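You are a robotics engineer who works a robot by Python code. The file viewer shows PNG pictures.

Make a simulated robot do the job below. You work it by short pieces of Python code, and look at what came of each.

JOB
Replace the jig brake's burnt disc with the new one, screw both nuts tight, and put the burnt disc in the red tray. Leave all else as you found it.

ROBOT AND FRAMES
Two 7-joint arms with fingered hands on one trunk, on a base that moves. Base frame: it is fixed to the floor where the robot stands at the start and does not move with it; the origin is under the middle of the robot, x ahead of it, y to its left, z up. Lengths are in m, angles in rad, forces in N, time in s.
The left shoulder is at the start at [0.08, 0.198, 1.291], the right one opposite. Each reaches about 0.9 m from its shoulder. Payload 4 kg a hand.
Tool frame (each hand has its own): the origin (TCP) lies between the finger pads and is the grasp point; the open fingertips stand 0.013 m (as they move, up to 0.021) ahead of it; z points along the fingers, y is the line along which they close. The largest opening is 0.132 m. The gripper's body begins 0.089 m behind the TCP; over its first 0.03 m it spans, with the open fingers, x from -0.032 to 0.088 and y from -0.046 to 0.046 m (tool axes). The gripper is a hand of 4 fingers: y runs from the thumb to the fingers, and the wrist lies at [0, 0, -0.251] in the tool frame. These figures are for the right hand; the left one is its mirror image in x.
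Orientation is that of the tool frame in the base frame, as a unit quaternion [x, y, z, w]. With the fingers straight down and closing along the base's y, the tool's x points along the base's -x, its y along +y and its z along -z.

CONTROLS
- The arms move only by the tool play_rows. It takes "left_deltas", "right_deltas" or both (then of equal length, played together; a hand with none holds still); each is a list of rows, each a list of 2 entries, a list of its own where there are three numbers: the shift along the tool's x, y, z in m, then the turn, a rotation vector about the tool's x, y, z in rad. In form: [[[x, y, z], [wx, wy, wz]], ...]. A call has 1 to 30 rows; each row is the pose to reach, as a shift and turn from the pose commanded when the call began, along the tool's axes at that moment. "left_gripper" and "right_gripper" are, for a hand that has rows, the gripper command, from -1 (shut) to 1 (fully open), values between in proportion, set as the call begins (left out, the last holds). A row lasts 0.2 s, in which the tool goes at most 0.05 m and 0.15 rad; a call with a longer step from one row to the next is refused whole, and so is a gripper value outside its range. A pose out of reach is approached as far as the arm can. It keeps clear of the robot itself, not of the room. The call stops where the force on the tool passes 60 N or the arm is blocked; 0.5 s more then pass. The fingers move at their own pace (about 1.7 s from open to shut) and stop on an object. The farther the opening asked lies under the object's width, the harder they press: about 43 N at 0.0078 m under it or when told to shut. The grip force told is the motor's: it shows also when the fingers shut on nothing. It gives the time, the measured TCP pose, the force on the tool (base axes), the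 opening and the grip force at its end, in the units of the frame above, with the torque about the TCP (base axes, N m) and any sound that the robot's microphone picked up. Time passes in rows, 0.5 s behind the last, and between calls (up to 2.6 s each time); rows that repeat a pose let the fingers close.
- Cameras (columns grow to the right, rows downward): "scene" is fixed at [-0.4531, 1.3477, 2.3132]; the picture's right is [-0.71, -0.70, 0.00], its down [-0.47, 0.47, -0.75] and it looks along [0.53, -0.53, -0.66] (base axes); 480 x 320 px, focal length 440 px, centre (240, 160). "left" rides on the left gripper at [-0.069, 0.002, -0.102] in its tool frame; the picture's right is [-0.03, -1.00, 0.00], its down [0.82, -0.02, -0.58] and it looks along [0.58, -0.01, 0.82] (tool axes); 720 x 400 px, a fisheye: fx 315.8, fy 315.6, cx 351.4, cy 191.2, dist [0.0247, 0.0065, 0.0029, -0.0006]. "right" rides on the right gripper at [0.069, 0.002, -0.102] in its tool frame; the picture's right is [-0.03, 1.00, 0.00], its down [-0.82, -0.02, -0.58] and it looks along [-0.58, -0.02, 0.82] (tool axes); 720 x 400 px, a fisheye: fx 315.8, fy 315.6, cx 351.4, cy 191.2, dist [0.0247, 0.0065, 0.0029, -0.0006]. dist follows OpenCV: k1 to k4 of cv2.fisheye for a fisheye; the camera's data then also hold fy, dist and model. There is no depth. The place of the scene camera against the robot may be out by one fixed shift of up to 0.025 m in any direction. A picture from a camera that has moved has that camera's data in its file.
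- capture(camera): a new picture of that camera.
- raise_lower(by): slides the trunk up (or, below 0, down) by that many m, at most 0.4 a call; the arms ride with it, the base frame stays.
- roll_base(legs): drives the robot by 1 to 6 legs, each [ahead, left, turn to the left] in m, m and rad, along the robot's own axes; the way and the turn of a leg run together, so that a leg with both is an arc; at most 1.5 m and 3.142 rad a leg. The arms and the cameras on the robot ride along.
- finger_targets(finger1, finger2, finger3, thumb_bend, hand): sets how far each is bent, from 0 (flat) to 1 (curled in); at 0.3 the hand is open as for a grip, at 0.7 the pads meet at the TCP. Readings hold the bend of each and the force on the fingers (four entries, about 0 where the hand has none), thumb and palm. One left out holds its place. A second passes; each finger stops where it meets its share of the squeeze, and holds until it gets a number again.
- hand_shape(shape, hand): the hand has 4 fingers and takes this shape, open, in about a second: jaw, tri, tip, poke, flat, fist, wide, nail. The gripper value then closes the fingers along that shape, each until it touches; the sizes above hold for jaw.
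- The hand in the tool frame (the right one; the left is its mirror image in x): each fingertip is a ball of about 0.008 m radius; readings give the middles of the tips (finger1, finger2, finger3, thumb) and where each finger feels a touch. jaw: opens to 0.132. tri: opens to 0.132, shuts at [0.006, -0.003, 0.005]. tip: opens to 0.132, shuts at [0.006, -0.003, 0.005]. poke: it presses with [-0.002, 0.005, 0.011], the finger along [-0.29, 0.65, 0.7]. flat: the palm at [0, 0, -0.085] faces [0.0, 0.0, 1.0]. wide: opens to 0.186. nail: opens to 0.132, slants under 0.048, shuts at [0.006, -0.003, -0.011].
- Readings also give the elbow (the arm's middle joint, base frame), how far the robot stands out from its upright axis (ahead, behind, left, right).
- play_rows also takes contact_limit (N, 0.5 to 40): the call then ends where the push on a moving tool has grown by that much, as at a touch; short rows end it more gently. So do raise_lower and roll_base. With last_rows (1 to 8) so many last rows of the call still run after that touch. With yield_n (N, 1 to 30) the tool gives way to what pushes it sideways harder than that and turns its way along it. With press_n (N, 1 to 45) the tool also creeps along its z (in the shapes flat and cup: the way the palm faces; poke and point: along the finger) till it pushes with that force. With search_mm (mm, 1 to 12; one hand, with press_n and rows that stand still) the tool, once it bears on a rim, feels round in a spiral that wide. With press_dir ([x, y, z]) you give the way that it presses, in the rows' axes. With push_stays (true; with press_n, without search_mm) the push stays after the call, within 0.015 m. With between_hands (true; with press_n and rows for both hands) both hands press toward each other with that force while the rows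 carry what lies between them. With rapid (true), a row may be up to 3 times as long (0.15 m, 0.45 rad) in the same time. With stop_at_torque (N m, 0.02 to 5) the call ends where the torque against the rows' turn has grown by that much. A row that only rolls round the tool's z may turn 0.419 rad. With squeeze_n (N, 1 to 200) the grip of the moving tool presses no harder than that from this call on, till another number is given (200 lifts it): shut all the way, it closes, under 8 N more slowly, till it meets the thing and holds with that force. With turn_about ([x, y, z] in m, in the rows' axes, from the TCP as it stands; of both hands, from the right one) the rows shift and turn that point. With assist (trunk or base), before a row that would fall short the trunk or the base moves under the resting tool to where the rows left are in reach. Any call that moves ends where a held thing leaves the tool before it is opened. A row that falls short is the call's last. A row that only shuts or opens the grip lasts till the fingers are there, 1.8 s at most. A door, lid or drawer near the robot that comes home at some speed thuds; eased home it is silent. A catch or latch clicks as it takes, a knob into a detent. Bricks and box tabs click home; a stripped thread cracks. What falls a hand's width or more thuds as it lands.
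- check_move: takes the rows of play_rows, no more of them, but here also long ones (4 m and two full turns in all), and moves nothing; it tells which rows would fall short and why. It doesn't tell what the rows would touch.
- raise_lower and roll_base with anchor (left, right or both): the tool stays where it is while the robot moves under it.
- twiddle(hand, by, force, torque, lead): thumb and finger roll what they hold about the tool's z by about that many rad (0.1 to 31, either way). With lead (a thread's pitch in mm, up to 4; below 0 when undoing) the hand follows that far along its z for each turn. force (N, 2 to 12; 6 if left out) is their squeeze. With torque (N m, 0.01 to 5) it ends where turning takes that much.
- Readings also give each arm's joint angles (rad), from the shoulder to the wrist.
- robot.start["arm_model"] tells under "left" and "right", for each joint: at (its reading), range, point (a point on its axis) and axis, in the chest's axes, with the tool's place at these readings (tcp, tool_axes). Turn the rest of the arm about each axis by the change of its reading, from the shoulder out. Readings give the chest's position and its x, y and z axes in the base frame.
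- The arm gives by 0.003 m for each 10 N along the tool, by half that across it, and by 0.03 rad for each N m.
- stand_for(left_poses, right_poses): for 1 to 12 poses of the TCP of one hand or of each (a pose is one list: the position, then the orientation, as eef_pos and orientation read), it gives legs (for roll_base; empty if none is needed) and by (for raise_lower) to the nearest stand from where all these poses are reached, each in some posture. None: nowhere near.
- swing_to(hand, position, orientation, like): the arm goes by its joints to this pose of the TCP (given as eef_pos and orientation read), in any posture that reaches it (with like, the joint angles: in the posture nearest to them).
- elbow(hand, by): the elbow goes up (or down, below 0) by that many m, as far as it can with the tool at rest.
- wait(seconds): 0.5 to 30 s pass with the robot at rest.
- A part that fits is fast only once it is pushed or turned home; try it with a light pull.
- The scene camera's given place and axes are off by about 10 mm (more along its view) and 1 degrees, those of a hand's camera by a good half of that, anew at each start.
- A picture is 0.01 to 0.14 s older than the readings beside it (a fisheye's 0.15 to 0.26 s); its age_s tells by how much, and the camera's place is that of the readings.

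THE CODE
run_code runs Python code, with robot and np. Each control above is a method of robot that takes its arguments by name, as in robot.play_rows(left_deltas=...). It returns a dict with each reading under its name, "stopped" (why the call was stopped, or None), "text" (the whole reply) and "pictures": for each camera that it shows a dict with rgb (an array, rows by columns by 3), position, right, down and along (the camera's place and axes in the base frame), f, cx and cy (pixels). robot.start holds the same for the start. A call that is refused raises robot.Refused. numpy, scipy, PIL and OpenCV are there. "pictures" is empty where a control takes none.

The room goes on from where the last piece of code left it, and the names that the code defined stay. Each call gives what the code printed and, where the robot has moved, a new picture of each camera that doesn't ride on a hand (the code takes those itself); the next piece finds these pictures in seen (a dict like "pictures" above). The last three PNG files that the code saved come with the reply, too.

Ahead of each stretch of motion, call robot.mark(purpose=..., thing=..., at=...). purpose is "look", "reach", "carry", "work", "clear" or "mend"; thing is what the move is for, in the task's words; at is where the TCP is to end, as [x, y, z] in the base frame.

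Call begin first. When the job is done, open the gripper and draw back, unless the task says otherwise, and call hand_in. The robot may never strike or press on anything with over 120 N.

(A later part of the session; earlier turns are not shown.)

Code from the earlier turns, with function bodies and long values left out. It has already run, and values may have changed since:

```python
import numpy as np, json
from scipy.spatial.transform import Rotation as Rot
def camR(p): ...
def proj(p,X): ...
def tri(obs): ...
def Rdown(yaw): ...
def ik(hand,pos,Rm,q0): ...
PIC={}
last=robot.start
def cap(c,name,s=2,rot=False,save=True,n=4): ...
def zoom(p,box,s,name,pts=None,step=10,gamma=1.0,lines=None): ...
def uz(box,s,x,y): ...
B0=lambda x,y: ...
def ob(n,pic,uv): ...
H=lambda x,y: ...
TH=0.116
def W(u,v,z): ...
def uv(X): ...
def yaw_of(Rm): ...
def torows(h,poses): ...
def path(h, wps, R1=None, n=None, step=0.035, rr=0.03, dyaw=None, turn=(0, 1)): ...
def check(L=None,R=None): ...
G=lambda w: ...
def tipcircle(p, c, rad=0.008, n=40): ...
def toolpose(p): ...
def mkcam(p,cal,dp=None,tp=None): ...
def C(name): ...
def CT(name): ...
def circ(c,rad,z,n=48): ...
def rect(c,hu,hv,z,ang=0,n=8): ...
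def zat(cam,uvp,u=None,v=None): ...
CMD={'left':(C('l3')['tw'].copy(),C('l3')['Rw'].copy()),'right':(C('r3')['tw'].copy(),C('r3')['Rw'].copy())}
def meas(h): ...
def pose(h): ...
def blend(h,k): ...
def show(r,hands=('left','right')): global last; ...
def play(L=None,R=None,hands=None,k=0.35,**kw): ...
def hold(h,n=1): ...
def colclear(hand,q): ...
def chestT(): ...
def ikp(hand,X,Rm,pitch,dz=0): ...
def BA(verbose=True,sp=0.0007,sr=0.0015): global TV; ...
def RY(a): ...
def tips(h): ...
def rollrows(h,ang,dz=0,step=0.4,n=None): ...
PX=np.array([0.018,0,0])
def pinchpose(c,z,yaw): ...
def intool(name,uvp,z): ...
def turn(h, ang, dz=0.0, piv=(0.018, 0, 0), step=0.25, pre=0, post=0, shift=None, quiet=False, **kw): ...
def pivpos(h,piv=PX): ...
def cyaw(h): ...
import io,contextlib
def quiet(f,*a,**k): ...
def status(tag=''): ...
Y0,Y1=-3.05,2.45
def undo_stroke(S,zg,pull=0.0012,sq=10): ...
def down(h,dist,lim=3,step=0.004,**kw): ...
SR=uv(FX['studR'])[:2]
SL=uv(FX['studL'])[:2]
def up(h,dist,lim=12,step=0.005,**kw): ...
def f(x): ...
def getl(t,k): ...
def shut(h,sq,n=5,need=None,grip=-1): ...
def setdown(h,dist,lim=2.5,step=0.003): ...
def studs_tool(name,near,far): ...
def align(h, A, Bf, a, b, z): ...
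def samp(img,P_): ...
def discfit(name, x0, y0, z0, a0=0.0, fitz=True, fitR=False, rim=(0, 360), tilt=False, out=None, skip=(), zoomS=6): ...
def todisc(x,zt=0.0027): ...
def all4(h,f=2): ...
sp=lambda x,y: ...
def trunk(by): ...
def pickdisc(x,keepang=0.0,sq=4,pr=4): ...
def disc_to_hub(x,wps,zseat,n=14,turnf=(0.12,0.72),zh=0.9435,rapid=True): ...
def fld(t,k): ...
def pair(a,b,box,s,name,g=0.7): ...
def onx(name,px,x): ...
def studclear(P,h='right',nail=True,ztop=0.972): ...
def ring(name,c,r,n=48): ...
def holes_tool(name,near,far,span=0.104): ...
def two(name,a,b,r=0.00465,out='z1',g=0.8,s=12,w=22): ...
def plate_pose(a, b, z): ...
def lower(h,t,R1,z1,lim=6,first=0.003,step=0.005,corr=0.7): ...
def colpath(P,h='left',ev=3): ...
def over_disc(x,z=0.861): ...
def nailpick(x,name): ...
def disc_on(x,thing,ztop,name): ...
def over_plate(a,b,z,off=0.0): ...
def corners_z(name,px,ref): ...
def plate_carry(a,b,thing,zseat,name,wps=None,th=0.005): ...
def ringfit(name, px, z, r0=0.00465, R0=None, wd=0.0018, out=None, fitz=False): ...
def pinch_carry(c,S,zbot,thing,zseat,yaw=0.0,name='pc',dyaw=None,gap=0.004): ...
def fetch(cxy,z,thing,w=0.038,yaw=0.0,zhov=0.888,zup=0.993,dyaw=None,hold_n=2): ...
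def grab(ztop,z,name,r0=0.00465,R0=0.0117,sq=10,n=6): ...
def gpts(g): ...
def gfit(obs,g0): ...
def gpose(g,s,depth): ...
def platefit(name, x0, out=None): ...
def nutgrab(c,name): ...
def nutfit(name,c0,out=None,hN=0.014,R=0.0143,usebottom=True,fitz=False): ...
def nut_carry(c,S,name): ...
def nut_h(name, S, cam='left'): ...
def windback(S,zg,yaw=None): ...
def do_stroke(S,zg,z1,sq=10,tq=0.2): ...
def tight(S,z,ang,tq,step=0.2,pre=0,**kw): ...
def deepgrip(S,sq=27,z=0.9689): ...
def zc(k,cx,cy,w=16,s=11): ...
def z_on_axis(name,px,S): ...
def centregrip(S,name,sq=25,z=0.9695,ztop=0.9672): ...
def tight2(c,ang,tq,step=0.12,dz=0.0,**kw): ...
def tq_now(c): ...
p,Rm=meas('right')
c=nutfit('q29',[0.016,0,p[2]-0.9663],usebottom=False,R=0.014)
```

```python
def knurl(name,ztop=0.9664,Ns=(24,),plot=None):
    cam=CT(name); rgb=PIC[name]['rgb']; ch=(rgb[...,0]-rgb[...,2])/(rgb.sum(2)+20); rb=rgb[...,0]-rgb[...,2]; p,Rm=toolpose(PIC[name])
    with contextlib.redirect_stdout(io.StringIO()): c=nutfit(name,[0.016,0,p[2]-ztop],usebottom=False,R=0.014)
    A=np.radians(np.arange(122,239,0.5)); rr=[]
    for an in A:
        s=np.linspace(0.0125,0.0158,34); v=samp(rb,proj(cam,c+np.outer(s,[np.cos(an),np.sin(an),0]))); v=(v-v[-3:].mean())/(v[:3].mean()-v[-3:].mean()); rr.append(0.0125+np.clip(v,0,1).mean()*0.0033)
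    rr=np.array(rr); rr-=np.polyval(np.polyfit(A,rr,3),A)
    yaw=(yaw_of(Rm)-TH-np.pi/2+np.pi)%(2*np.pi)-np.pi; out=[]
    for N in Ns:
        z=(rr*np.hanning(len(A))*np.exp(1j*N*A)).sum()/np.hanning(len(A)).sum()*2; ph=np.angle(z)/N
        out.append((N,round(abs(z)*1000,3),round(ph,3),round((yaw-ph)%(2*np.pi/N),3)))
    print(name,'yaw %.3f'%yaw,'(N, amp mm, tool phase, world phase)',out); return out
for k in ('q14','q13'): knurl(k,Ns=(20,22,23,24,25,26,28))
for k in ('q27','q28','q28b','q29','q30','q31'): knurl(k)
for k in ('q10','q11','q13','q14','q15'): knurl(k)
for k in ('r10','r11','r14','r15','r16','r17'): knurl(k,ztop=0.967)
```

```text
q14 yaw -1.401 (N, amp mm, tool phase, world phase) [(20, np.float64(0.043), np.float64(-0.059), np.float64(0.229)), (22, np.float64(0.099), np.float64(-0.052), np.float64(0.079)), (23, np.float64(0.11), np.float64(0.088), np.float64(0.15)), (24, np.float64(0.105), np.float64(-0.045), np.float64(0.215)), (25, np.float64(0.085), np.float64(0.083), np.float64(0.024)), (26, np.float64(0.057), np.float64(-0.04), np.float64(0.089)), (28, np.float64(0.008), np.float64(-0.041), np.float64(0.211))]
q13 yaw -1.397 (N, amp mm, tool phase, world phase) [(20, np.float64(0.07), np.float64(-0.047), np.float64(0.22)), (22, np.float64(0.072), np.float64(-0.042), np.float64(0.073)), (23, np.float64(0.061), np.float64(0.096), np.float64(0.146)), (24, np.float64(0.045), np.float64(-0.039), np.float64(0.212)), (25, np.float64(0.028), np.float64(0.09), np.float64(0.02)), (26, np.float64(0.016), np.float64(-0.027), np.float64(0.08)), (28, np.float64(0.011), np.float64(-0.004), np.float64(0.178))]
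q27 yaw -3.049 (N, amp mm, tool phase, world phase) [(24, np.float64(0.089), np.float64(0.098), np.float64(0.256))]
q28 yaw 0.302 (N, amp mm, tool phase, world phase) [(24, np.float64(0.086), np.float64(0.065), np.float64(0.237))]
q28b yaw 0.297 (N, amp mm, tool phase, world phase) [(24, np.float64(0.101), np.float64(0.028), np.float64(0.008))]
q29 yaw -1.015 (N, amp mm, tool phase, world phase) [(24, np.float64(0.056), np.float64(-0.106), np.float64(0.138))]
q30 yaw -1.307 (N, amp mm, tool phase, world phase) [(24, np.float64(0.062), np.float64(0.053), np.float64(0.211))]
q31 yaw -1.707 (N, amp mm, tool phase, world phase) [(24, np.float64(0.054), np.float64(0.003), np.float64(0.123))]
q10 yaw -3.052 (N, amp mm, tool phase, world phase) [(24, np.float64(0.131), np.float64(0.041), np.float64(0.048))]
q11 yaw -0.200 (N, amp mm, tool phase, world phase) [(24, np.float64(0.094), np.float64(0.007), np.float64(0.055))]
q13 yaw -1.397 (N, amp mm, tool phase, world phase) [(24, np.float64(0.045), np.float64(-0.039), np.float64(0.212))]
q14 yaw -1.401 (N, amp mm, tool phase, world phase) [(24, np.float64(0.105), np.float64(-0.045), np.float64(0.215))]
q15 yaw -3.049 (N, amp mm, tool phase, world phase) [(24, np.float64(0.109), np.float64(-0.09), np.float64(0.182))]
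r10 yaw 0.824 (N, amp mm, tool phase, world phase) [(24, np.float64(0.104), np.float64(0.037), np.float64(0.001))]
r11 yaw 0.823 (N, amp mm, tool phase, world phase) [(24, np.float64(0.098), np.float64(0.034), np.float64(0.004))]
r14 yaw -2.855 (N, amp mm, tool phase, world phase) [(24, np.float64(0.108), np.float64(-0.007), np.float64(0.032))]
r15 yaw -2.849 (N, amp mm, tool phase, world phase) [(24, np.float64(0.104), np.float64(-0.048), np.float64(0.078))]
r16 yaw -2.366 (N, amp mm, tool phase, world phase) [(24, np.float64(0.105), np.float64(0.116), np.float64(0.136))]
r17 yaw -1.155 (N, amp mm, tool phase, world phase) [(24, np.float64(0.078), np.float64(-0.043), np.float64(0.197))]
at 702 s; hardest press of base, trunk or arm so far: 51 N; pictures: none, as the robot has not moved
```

```python
p,Rm=meas('right'); c=nutfit('q31',[0.015,0,p[2]-0.9662],usebottom=False,R=0.014)
for i in range(1):
    r=tight2(c,-0.45,0.3,step=0.09,dz=-0.0002)
cap('right','q32',n=8,save=False); knurl('q32'); pair(['q31','q32'],None,(297,80,417,185),6,'z1',g=0.65)
cap('left','l48',n=6,save=False); zoom('l48',(280,290,400,400),8,'z2',gamma=0.8)
```

```text
nut q31 [ 0.0141 -0.0004  0.0024] n 42 res top 0.03 bottom 0.00 rms 0.17
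None [] yaw -2.16 torque about nut 0.40
 tight t 703.5 piv [ 0.0024 -0.0521  0.9678] cmd z 0.9675 F [-1.9 -5.8  2.2] Tz 0.37 ff 23.3 29.5 tips y 0.0164 -0.0192 z 0.0042 0.0043 j7 1.562
q32 yaw -2.157 (N, amp mm, tool phase, world phase) [(24, np.float64(0.095), np.float64(-0.041), np.float64(0.24))]
at 704 s; hardest press of base, trunk or arm so far: 51 N; pictures: scene, z1.png, z2.png
```

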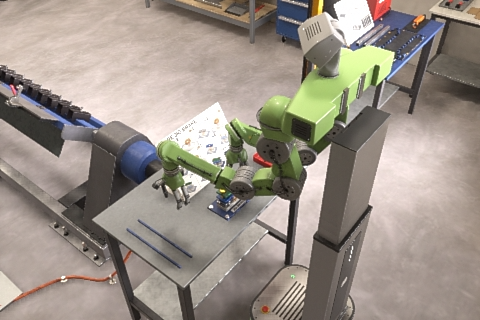

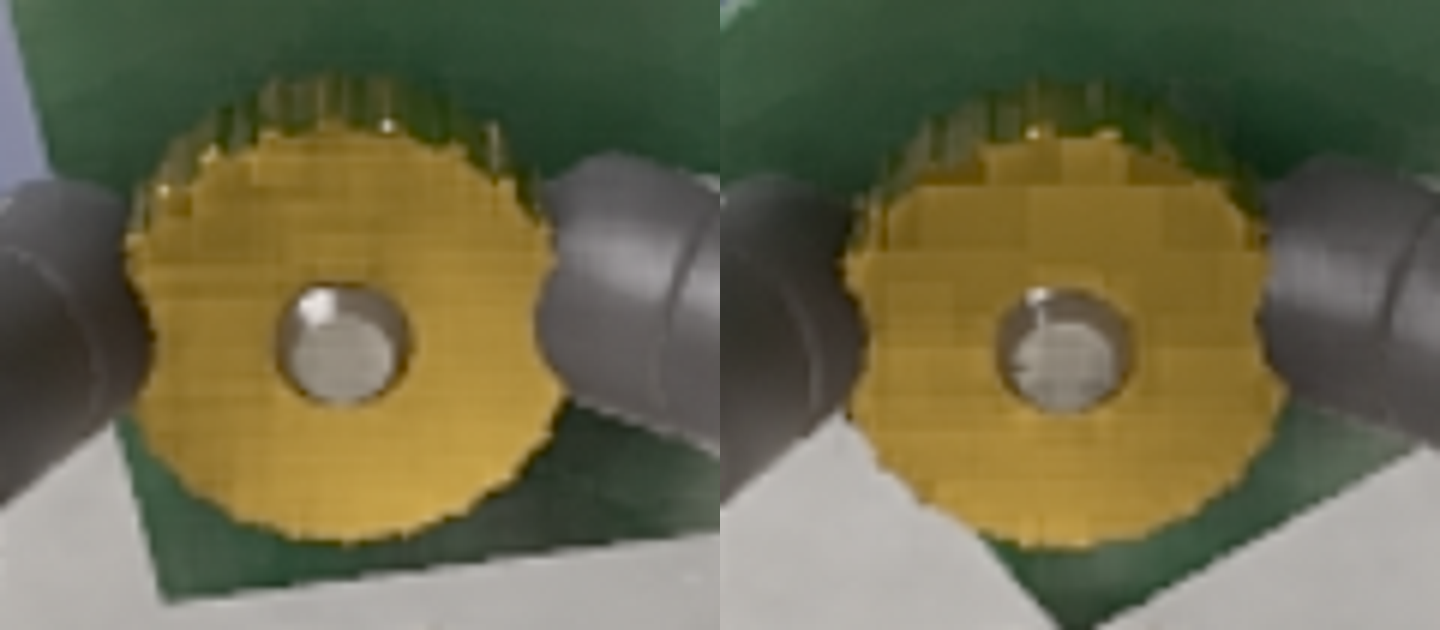

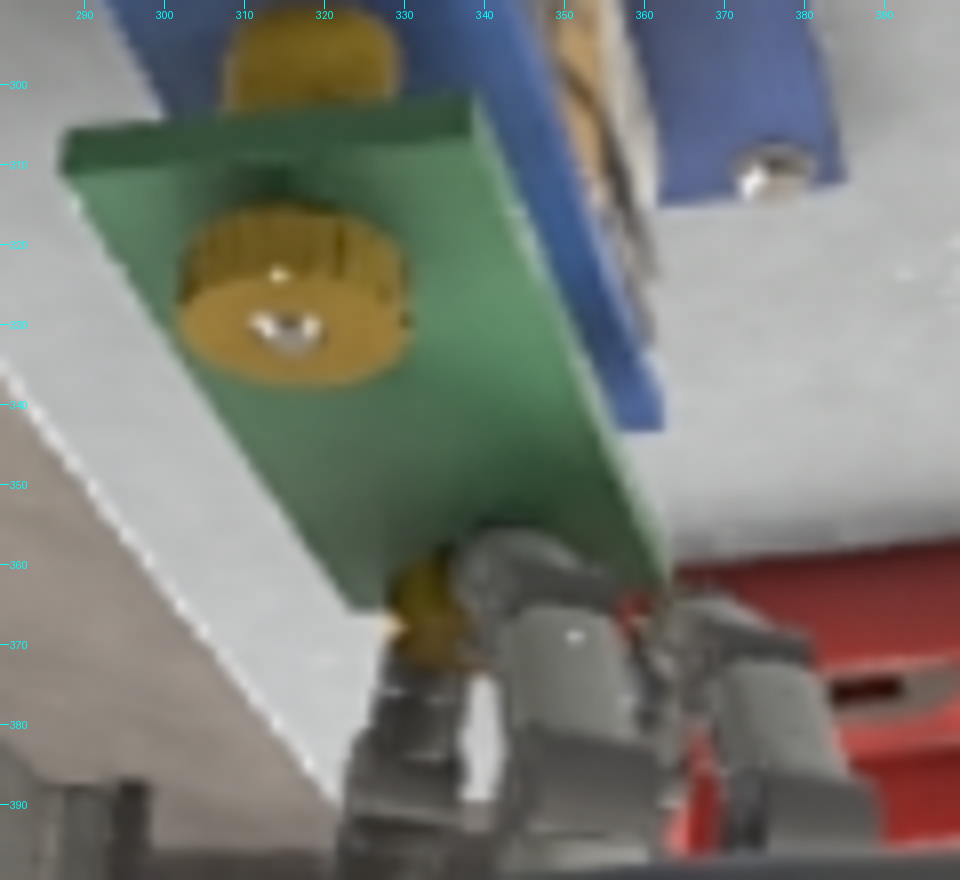

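```python
def hop(S,yaw,z=0.9703,n=16,zup=0.992):
    p0,R0=CMD['right']; a=pivpos('right'); b=W(*S,z); ang=yaw-cyaw('right')
    rows=[[[0,0,0],[0,0,0]]]*2
    for k in range(1,n+1):
        f=k/n; sm=lambda x:(lambda y:y*y*(3-2*y))(np.clip(x,0,1))
        g=sm((f-0.12)/0.72); X=a+(b-a)*g; X[2]=a[2]+(zup-a[2])*sm(f/0.22)+(z-zup)*sm((f-0.76)/0.24)
        w=np.clip((f-0.03)/0.93,0,1)
        rows.append([(R0.T@(X-a)).tolist(),[0,0,float(-ang*w)]])
    rows.append(rows[-1])
    r=robot.play_rows(right_deltas=rows,turn_about=PX.tolist(),rapid=True,right_gripper=G(0.044))
    R1=R0@Rot.from_rotvec([0,0,-ang]).as_matrix(); CMD['right']=(b-R1@PX,R1)
    quiet(lambda:(show(r,['right']),r)[1]); blend('right',1.0 if r['stopped'] else 0.25); status('hop'); return r
robot.mark(purpose='reach',thing='left nut',at=pinchpose(SL,0.9695,Y1)[0].tolist())
r=hop(SL,Y1,z=0.9708)
robot.mark(purpose='work',thing='left nut',at=pinchpose(SL,0.969,0.0)[0].tolist())
c=centregrip(SL,'q33',z=0.9694,ztop=0.9672); knurl('q33b',0.9672)
r=tight2(c,-0.4,0.42,step=0.1,dz=-0.0002)
cap('right','q34',n=8,save=False); knurl('q34',0.9672); pair(['q33b','q34'],None,(297,80,417,185),6,'z1',g=0.65)
```

```text
hop t 709.6 piv [0.0024 0.0511 0.9718] cmd z 0.9711 F [0.2 0.4 0.3] Tz 0.03 ff 0.1 0.0 tips y 0.03 -0.0302 z 0.0053 0.0058 j7 -2.403
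nut q33 [0.0166 0.0007 0.0046] n 42 res top 0.01 bottom 0.00 rms 0.10
  nut at [0.0021 0.0495 0.9672]
grip t 712.1 piv [0.0025 0.0499 0.9696] cmd z 0.9695 F [-0.  -0.4  0.1] Tz -0.06 ff 21.0 21.4 tips y 0.0174 -0.0183 z 0.0041 0.0047 j7 -2.4
nut q33b [ 0.0173 -0.0003  0.0024] n 42 res top -0.01 bottom 0.00 rms 0.14
q33b yaw 2.449 (N, amp mm, tool phase, world phase) [(24, np.float64(0.1), np.float64(0.026), np.float64(0.067))]
None [] yaw 2.05 torque about nut 0.12
 tight t 713.9 piv [0.0019 0.05   0.9699] cmd z 0.9693 F [ 0.1  2.6 -0.8] Tz 0.12 ff 21.0 23.7 tips y 0.0169 -0.0187 z 0.0043 0.0044 j7 -2.018
q34 yaw 2.057 (N, amp mm, tool phase, world phase) [(24, np.float64(0.08), np.float64(0.1), np.float64(0.124))]
at 714 s; hardest press of base, trunk or arm so far: 51 N; pictures: scene, z1.png
```

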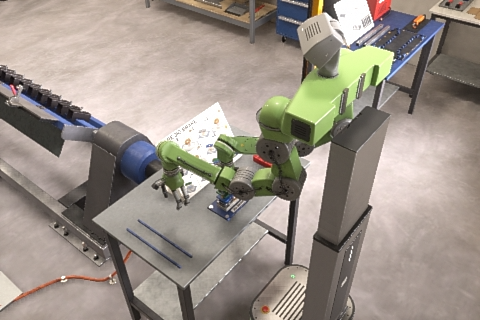

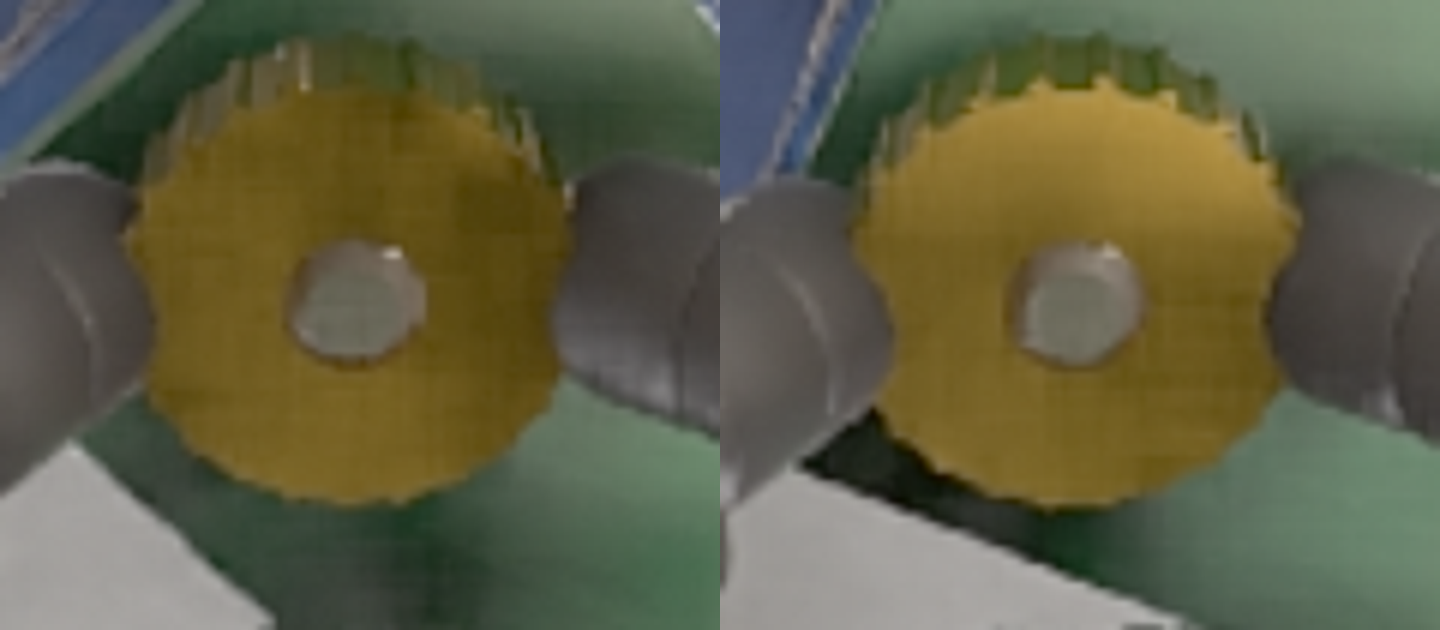

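```python
p,Rm=meas('right'); c=nutfit('q34',[0.017,0,p[2]-0.9671],usebottom=False,R=0.014)
F=np.array(last['right_force']); sh=F*0.0001; sh[2]=0
r=tight2(c,-1.5,0.32,step=0.1,dz=-0.0008,shift=sh)
cap('right','q35',n=8,save=False); knurl('q35',0.967); pair(['q34','q35'],None,(297,80,417,185),6,'z1',g=0.65)
cap('left','l49',n=6,save=False); zoom('l49',(280,290,400,400),8,'z2',gamma=0.8)
```

```text
nut q34 [ 0.0167 -0.0007  0.0028] n 42 res top 0.01 bottom 0.00 rms 0.19
None [] yaw 0.55 torque about nut 0.25
 tight t 717.6 piv [0.0011 0.049  0.9687] cmd z 0.9684 F [1.3 4.1 0.4] Tz 0.25 ff 22.2 26.2 tips y 0.0162 -0.019 z 0.0042 0.0046 j7 -0.559
q35 yaw 0.561 (N, amp mm, tool phase, world phase) [(24, np.float64(0.106), np.float64(0.031), np.float64(0.006))]
at 718 s; hardest press of base, trunk or arm so far: 51 N; pictures: scene, z1.png, z2.png
```

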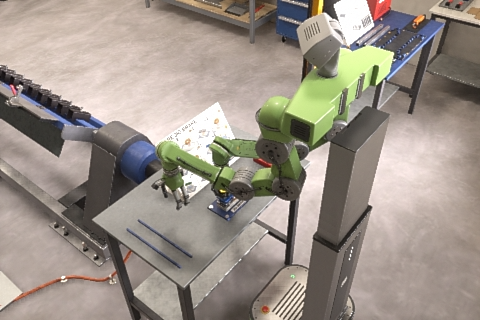

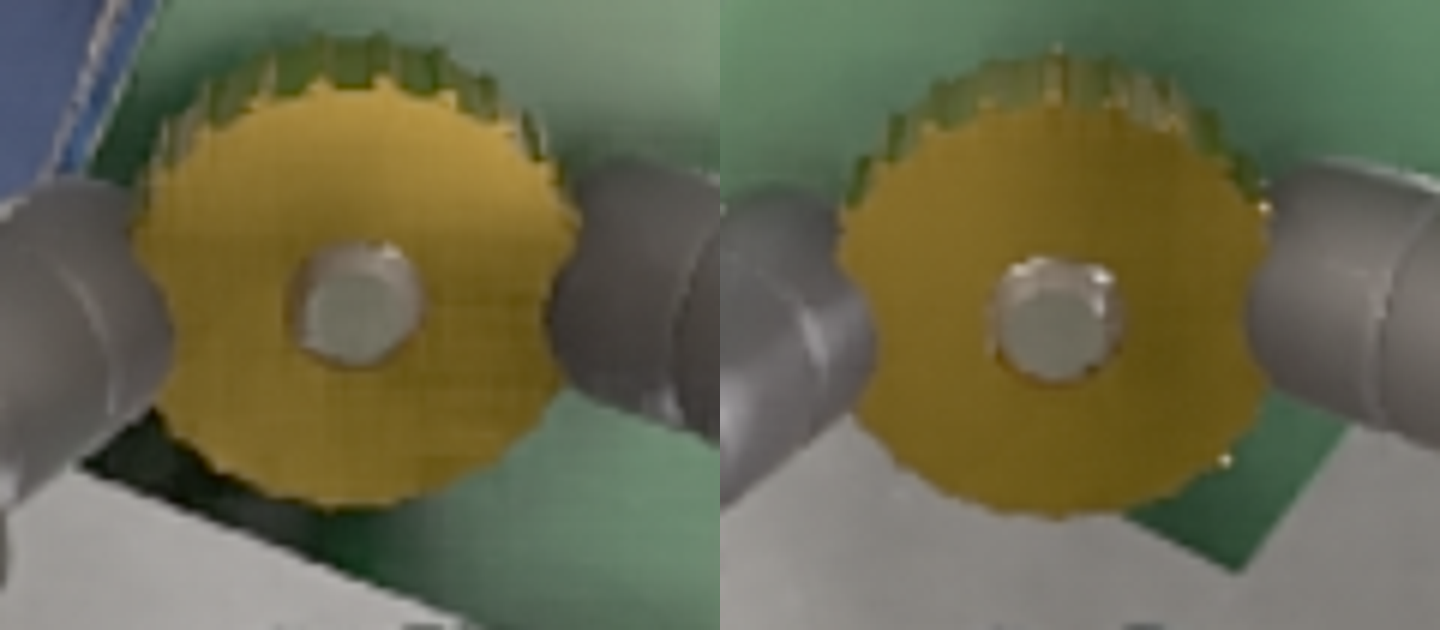

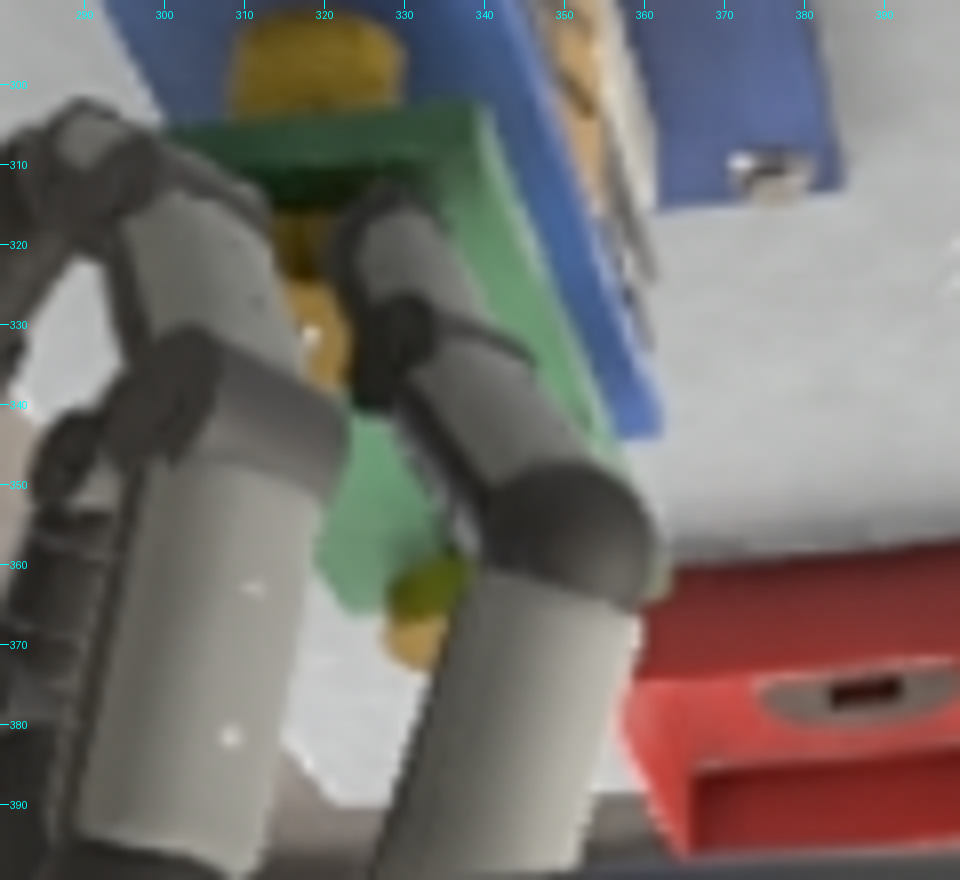

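```python
p,Rm=meas('right'); c=nutfit('q35',[0.016,0,p[2]-0.9667],usebottom=False,R=0.014)
F=np.array(last['right_force']); sh=F*0.0001; sh[2]=0
r=tight2(c,-1.0,0.25,step=0.1,dz=-0.0006,shift=sh)
cap('right','q36',n=8,save=False); knurl('q36',0.9666); pair(['q35','q36'],None,(297,80,417,185),6,'z1',g=0.65)
```

```text
nut q35 [ 0.0168 -0.0009  0.0019] n 42 res top 0.01 bottom 0.00 rms 0.17
None [] yaw -0.45 torque about nut 0.33
 tight t 720.3 piv [0.0014 0.0495 0.9691] cmd z 0.9678 F [ 3.6  1.6 -0.8] Tz 0.33 ff 25.3 27.3 tips y 0.0167 -0.0194 z 0.0039 0.0032 j7 0.377
q36 yaw -0.439 (N, amp mm, tool phase, world phase) [(24, np.float64(0.084), np.float64(-0.107), np.float64(0.192))]
at 720 s; hardest press of base, trunk or arm so far: 51 N; pictures: scene, z1.png
```

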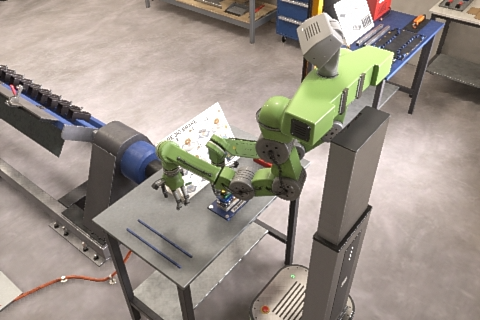

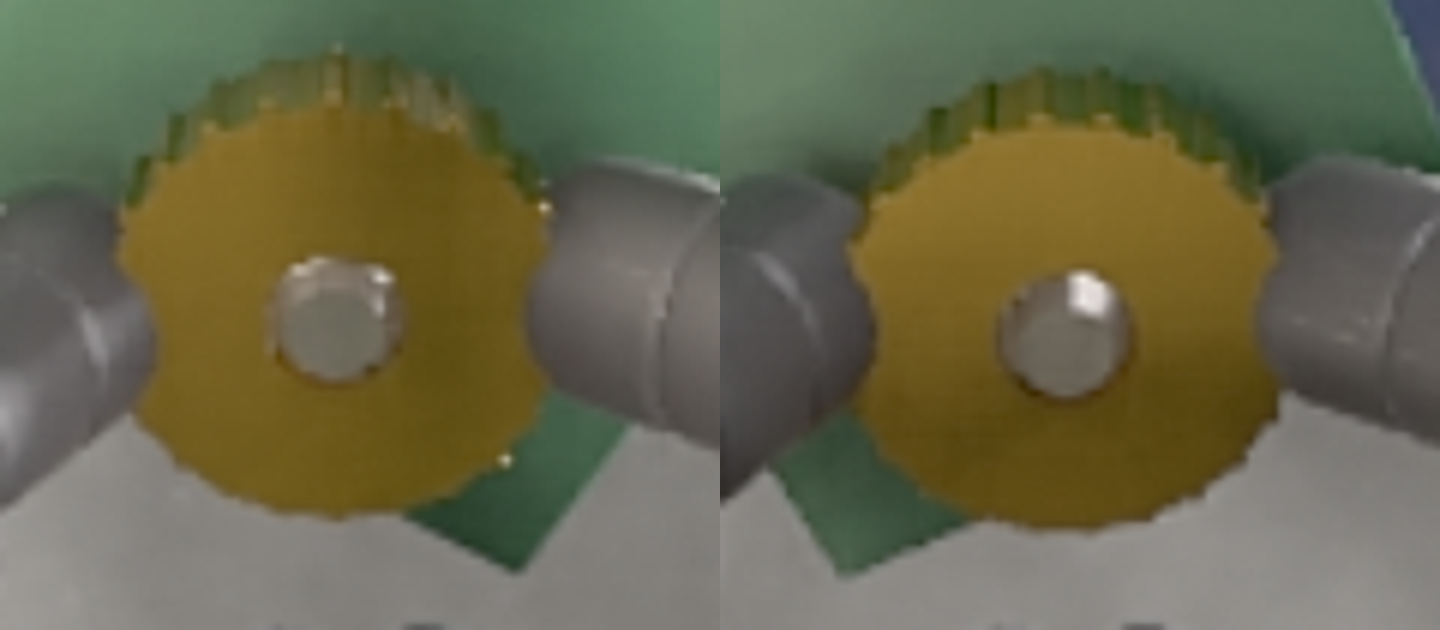

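```python
p,Rm=meas('right'); c=nutfit('q36',[0.015,0,p[2]-0.9665],usebottom=False,R=0.014)
F=np.array(last['right_force']); sh=F*0.00005; sh[2]=0
r=tight2(c,-0.9,0.2,step=0.1,dz=-0.0005,shift=sh)
cap('right','q37',n=8,save=False); knurl('q37',0.9664); pair(['q36','q37'],None,(297,80,417,185),6,'z1',g=0.65)
```

```text
nut q36 [ 0.0153 -0.0007  0.0027] n 42 res top 0.02 bottom 0.00 rms 0.15
stopped in row 7 (right hand): the force on the tool passed its limit at 75 N (the readings are from after the stop); the commanded pose is now the measured one [] yaw -0.87 torque about nut -0.03
 tight t 722.8 piv [-0.0113  0.041   0.9709] cmd z 0.9705 F [-3.9 -3.7  0.9] Tz -0.04 ff 0.1 0.0 tips y 0.0003 -0.007 z -0.0011 0.0004 j7 0.737
q37 yaw -0.874 (N, amp mm, tool phase, world phase) [(24, np.float64(0.166), np.float64(-0.091), np.float64(0.002))]
at 723 s; hardest force stop 75 N; hardest press of base, trunk or arm so far: 51 N; pictures: scene, z1.png
```

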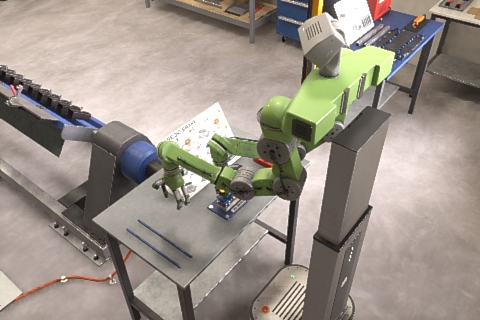

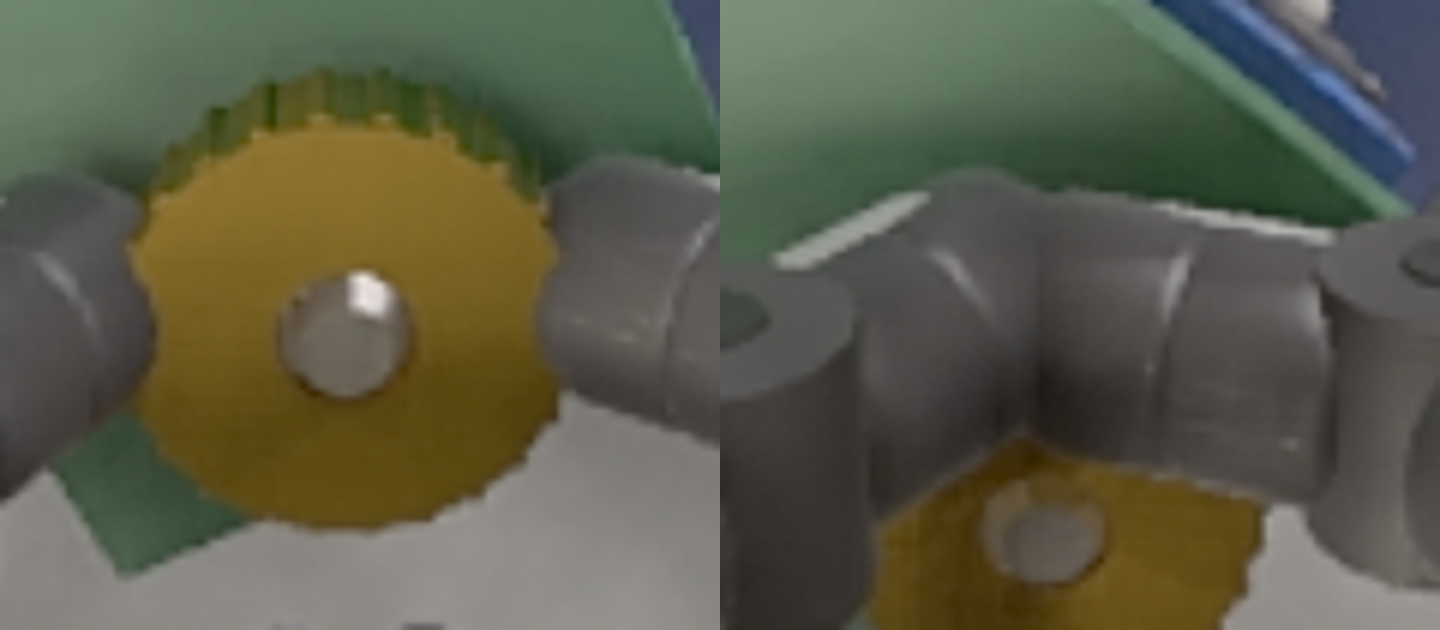

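```python
print(last['text'])
cap('right','q38',n=5); cap('left','l55',n=6,save=False); zoom('l55',(250,250,410,400),6,'z2',gamma=0.8)
```

```text
time: 722.8
left_eef_pos: [0.6277, 0.6578, 1.0251]
left_orientation: [-0.676, 0.737, 0.0, -0.002]
left_force: [0.4, 0.8, -0.3]
left_ft_torque: [0.02, 0.01, -0.01]
left_grip_width: 0.0706
left_grasp_force: 0.0
left_shape: jaw
left_bend: [0.48, 0.48, 0.49, 0.48]
left_finger forces: [0.0, 0.0, 0.1, 0.0, 0.0, 0.1]
left_fingertips: [[-0.0178, 0.0442, 0.0048], [0.0185, 0.0438, 0.0055], [0.0178, -0.0431, 0.005], [-0.0186, -0.0433, 0.0051]]
left_joint angles: [0.333, -0.318, 1.319, 0.92, 2.169, 2.485, -1.508]
left_elbow: [0.3578, 0.5288, 1.207]
right_eef_pos: [0.5729, 0.4532, 0.9708]
right_orientation: [-0.395, 0.918, -0.007, -0.008]
right_force: [-3.4, -4.1, 0.9]
right_ft_torque: [-0.03, 0.01, -0.03]
right_grip_width: 0.007
right_grasp_force: 25.0
right_shape: tip
right_bend: [0.74, 0.71, 0.73, 0.67]
right_finger forces: [0.1, 0.0, 0.0, 0.1, 0.0, 0.0]
right_fingertips: [[0.0176, 0.0003, -0.0011], [-0.0182, 0.004, 0.0055], [-0.0183, 0.0, 0.003], [0.0192, -0.007, 0.0004]]
right_joint angles: [-0.826, 0.089, 0.661, 1.143, 2.175, 2.47, 0.737]
right_elbow: [0.3967, 0.2157, 1.1615]
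right joints allow a turn about the tool's z of: [2.443, -4.014]
trunk travel left (down, up): [-0.835, 0.005]
robot x, y, heading: [0.2066, 0.2777, 0.116]
stands out: [0.543, 0.275, 0.426, 0.294]
chest position: [0.2038, 0.2767, 1.4245]
chest axes: [[0.9932, 0.1164, -0.0003], [-0.1164, 0.9932, 0.0], [0.0003, 0.0, 1.0]]
hardest press of base, trunk or arm so far: 51 N
stops so far: 2, the hardest at 75 N
stopped in row 7 (right hand): the force on the tool passed its limit at 75 N (the readings are from after the stop); the commanded pose is now the measured one
at 723 s; hardest press of base, trunk or arm so far: 51 N; pictures: q38.png, z2.png
```

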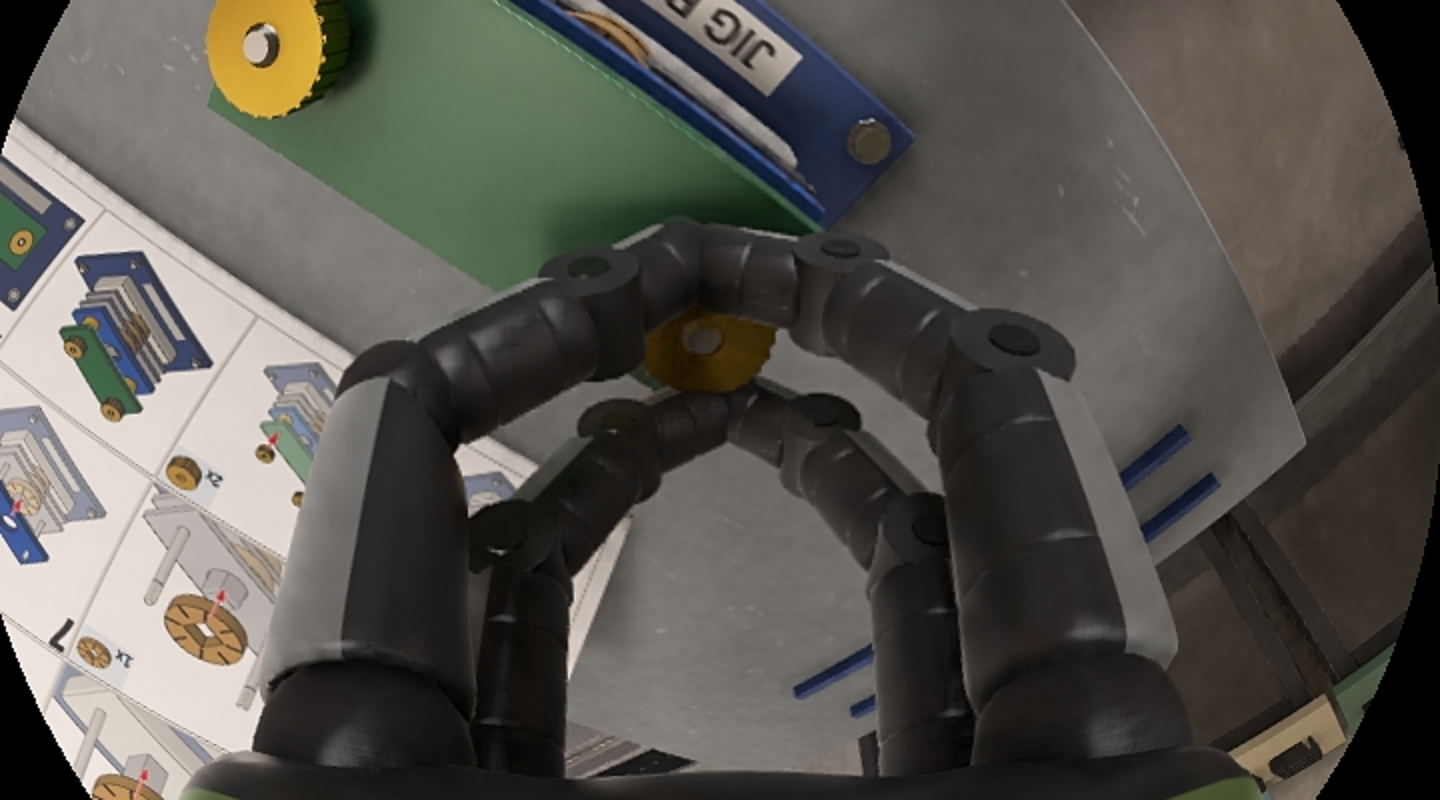

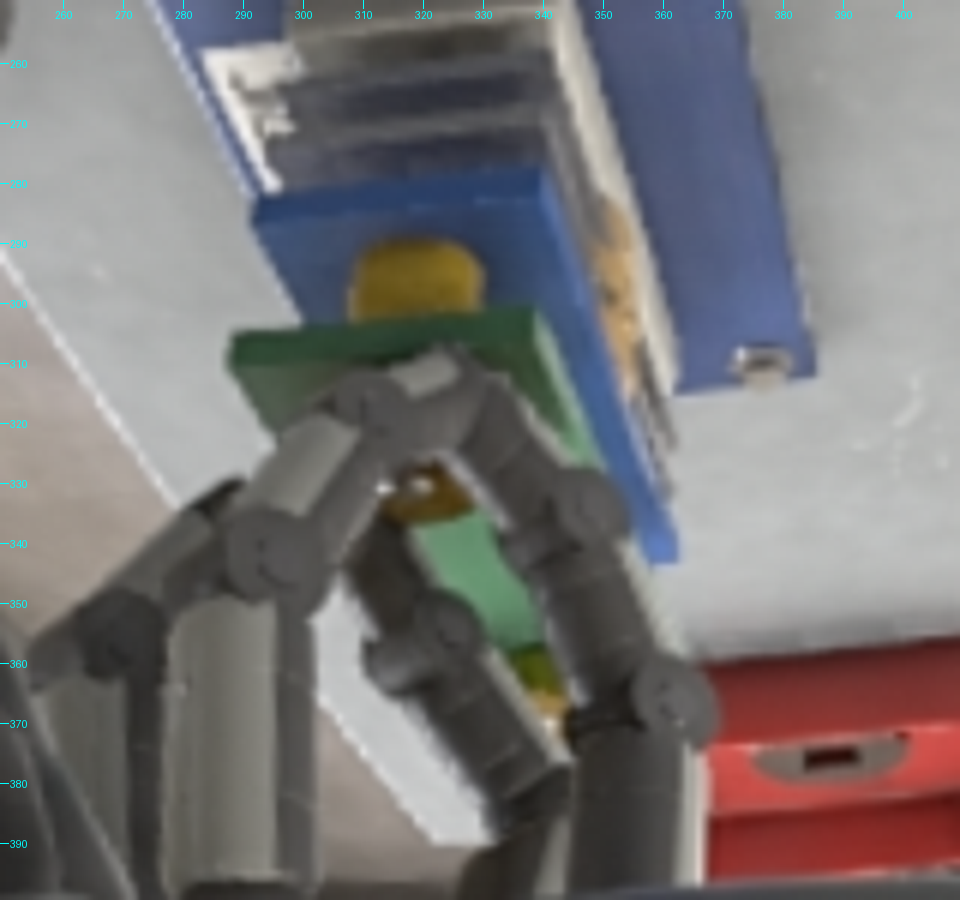

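```python
robot.mark(purpose='mend',thing='left nut',at=pinchpose(SL,0.9688,-0.87)[0].tolist())
t,R1=pinchpose(SL,0.9703,-0.8)
P=hold('right',3)+path('right',[t],R1,n=4)+[(t,R1)]
r=quiet(play,R=P,right_gripper=G(0.044)); status('back')
def centregrip(S,name,sq=25,z=0.9695,ztop=0.9672,xw=0.0183):
    cap('right',name,n=6,save=False); p,Rm=meas('right'); pc,Rc=CMD['right']
    c=nutfit(name,[0.0175,0,p[2]-ztop],usebottom=False,R=0.014); print('  nut at',uv(p+Rm@c))
    e=Rm@np.r_[c[0]-xw,c[1]-0.0001,0]; e[2]=z-p[2]
    t=pc+e*0.85+(p-pc)*0.3
    r=quiet(play,R=[(t,Rc)]*8,right_gripper=-1,squeeze_n=sq,k=0.3)
    for _ in range(2):
        if min(last['right_finger forces'][i] for i in (0,4))>0.7*sq: break
        r=robot.wait(seconds=0.5); quiet(lambda:(show(r,['right']),r)[1])
    status('grip'); cap('right',name+'b',n=6,save=False); p,Rm=meas('right')
    return nutfit(name+'b',[0.0175,0,p[2]-ztop],usebottom=False,R=0.014,out='z1')
c=centregrip(SL,'q39',z=0.9686,ztop=0.9664); knurl('q39b')
```

```text
back t 725.6 piv [0.003  0.0509 0.9712] cmd z 0.9706 F [-0.4  0.7 -0.2] Tz 0.00 ff 0.0 0.0 tips y 0.0304 -0.0298 z 0.0057 0.0048 j7 0.707
nut q39 [ 0.0162 -0.0001  0.0049] n 42 res top 0.00 bottom 0.00 rms 0.13
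  nut at [0.0043 0.0521 0.9663]
grip t 728.3 piv [0.0042 0.0521 0.9682] cmd z 0.9686 F [-1.   0.5  0.3] Tz -0.00 ff 22.1 21.5 tips y 0.0133 -0.0148 z 0.0039 0.0036 j7 0.721
nut q39b [ 0.0186 -0.0004  0.0019] n 41 res top -0.02 bottom 0.00 rms 0.20
q39b yaw -0.802 (N, amp mm, tool phase, world phase) [(24, np.float64(0.098), np.float64(0.036), np.float64(0.208))]
at 728 s; hardest press of base, trunk or arm so far: 51 N; pictures: scene, z1.png
```

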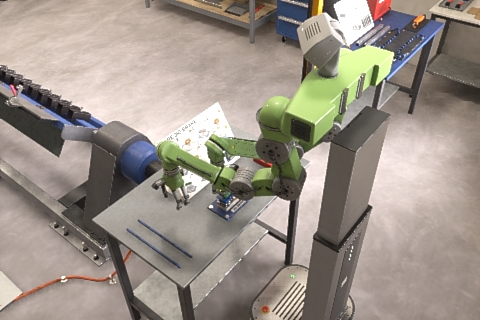

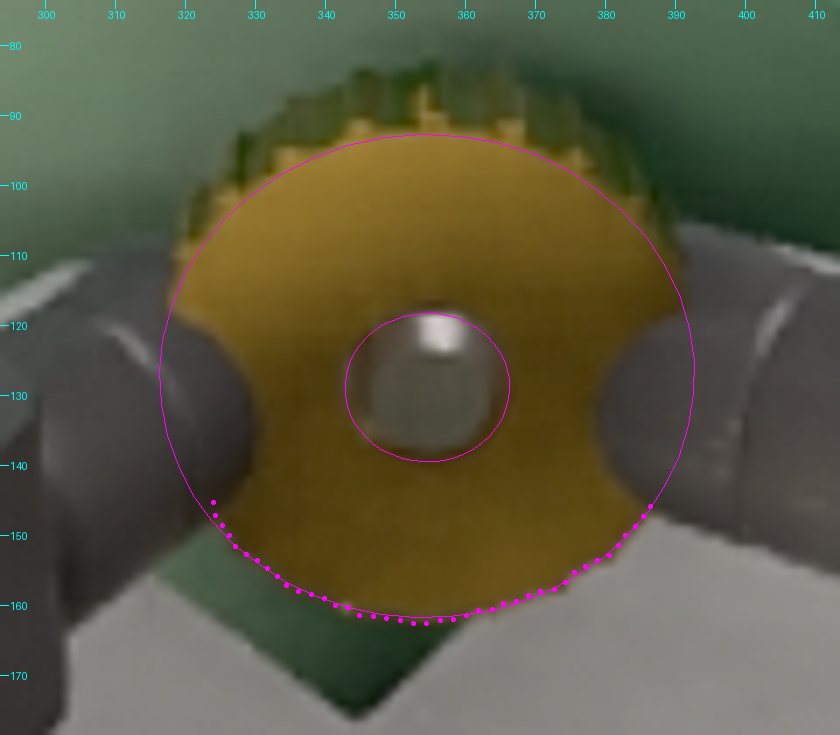

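```python
from PIL import Image
r=robot.capture(camera='right'); Image.fromarray(r['pictures']['right']['rgb']).save('z_right.png')
r2=robot.capture(camera='left'); 
im=Image.fromarray(r2['pictures']['left']['rgb']); im.save('z_left.png')
im.crop((260,250,420,400)).resize((960,900),Image.LANCZOS).save('z_leftzoom.png')
print(r['text'])
```

```text
taken
at 728 s; hardest press of base, trunk or arm so far: 51 N; pictures: z_right.png, z_left.png, z_leftzoom.png
```

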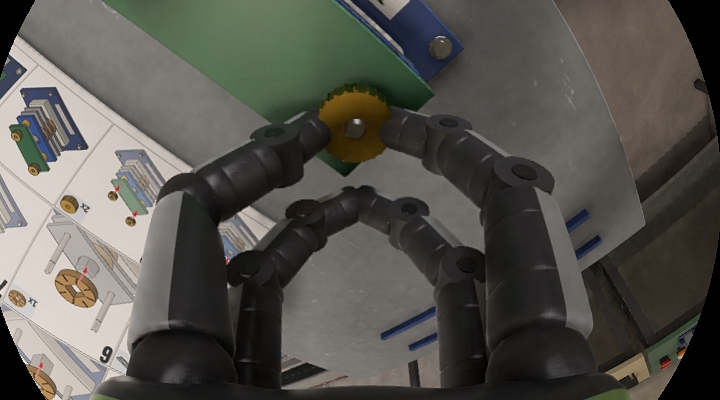

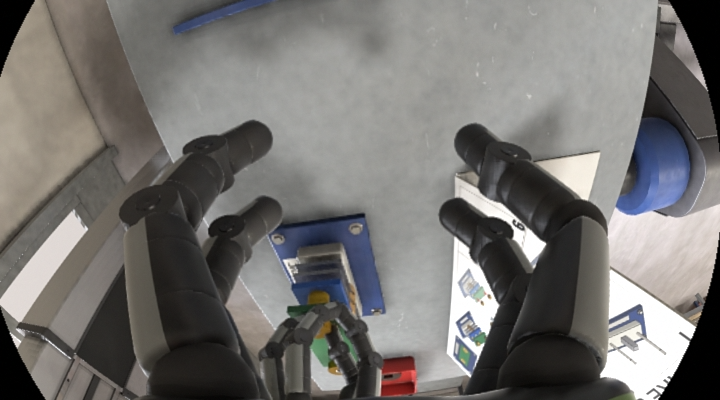

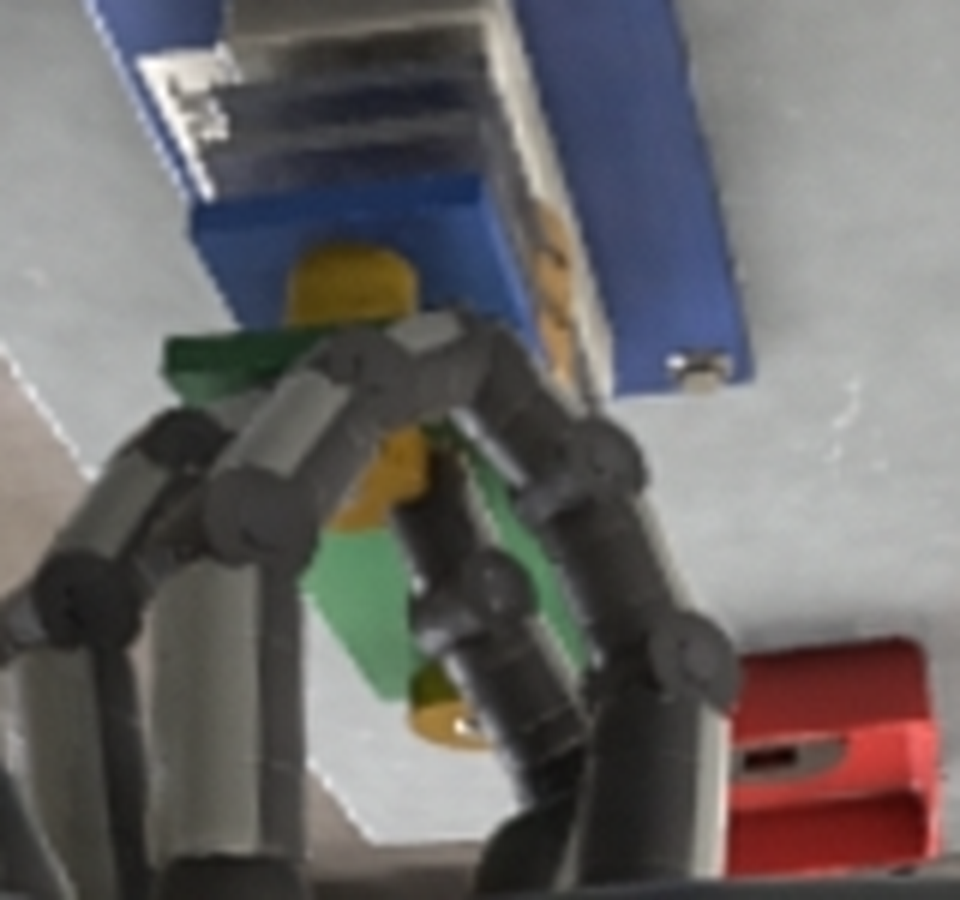

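```python
status('now')
print(np.array(last['right_fingertips']), last['right_finger forces'])
print({k:v for k,v in last.items() if k.startswith('right') and 'touch' in k})
ks=[k for k in PIC if k.startswith('q') and k.endswith('b')]
print(ks[-10:])
for k in ks[-8:]:
    print(k, uv(PIC[k]['tcp']), PIC[k]['tips'][[0,3]].round(4).tolist())
ims=[]
for k in ks[-6:]:
    a=PIC[k]['rgb'].astype(np.uint8)
    ims.append(np.array(Image.fromarray(a).crop((270,60,440,190)).resize((510,390),Image.BICUBIC)))
while len(ims)<6: ims.append(np.zeros_like(ims[0]))
Image.fromarray(np.vstack([np.hstack(ims[:3]),np.hstack(ims[3:])])).save('z_cmp.png')
```

```text
now t 728.3 piv [0.0042 0.0521 0.9682] cmd z 0.9686 F [-1.   0.5  0.3] Tz -0.00 ff 22.1 21.5 tips y 0.0133 -0.0148 z 0.0039 0.0036 j7 0.721
[[ 0.0184  0.0133  0.0039]
 [-0.018   0.0027  0.0032]
 [-0.017  -0.0029  0.0042]
 [ 0.0186 -0.0148  0.0036]] [22.1, 0.0, 0.0, 0.0, 21.5, 0.0]
{'right_touch': [[0.0191, 0.013, 0.0039], None, None, [0.0182, -0.0147, 0.0038]]}
['q25b', 'q28b', 'q33b', 'q39b']
q25b [-0.0115 -0.0689  0.97  ] [[0.0175, 0.0178, 0.0052], [0.0193, -0.0167, 0.0037]]
q28b [-0.002  -0.0346  0.9682] [[0.018, 0.0187, 0.0042], [0.0183, -0.0181, 0.0038]]
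q33b [-0.0094  0.0352  0.9698] [[0.0174, 0.0174, 0.0041], [0.0189, -0.0183, 0.0047]]
q39b [0.0177 0.0648 0.9682] [[0.0184, 0.0133, 0.0039], [0.0186, -0.0148, 0.0036]]
at 728 s; hardest press of base, trunk or arm so far: 51 N; pictures: z_cmp.png
```

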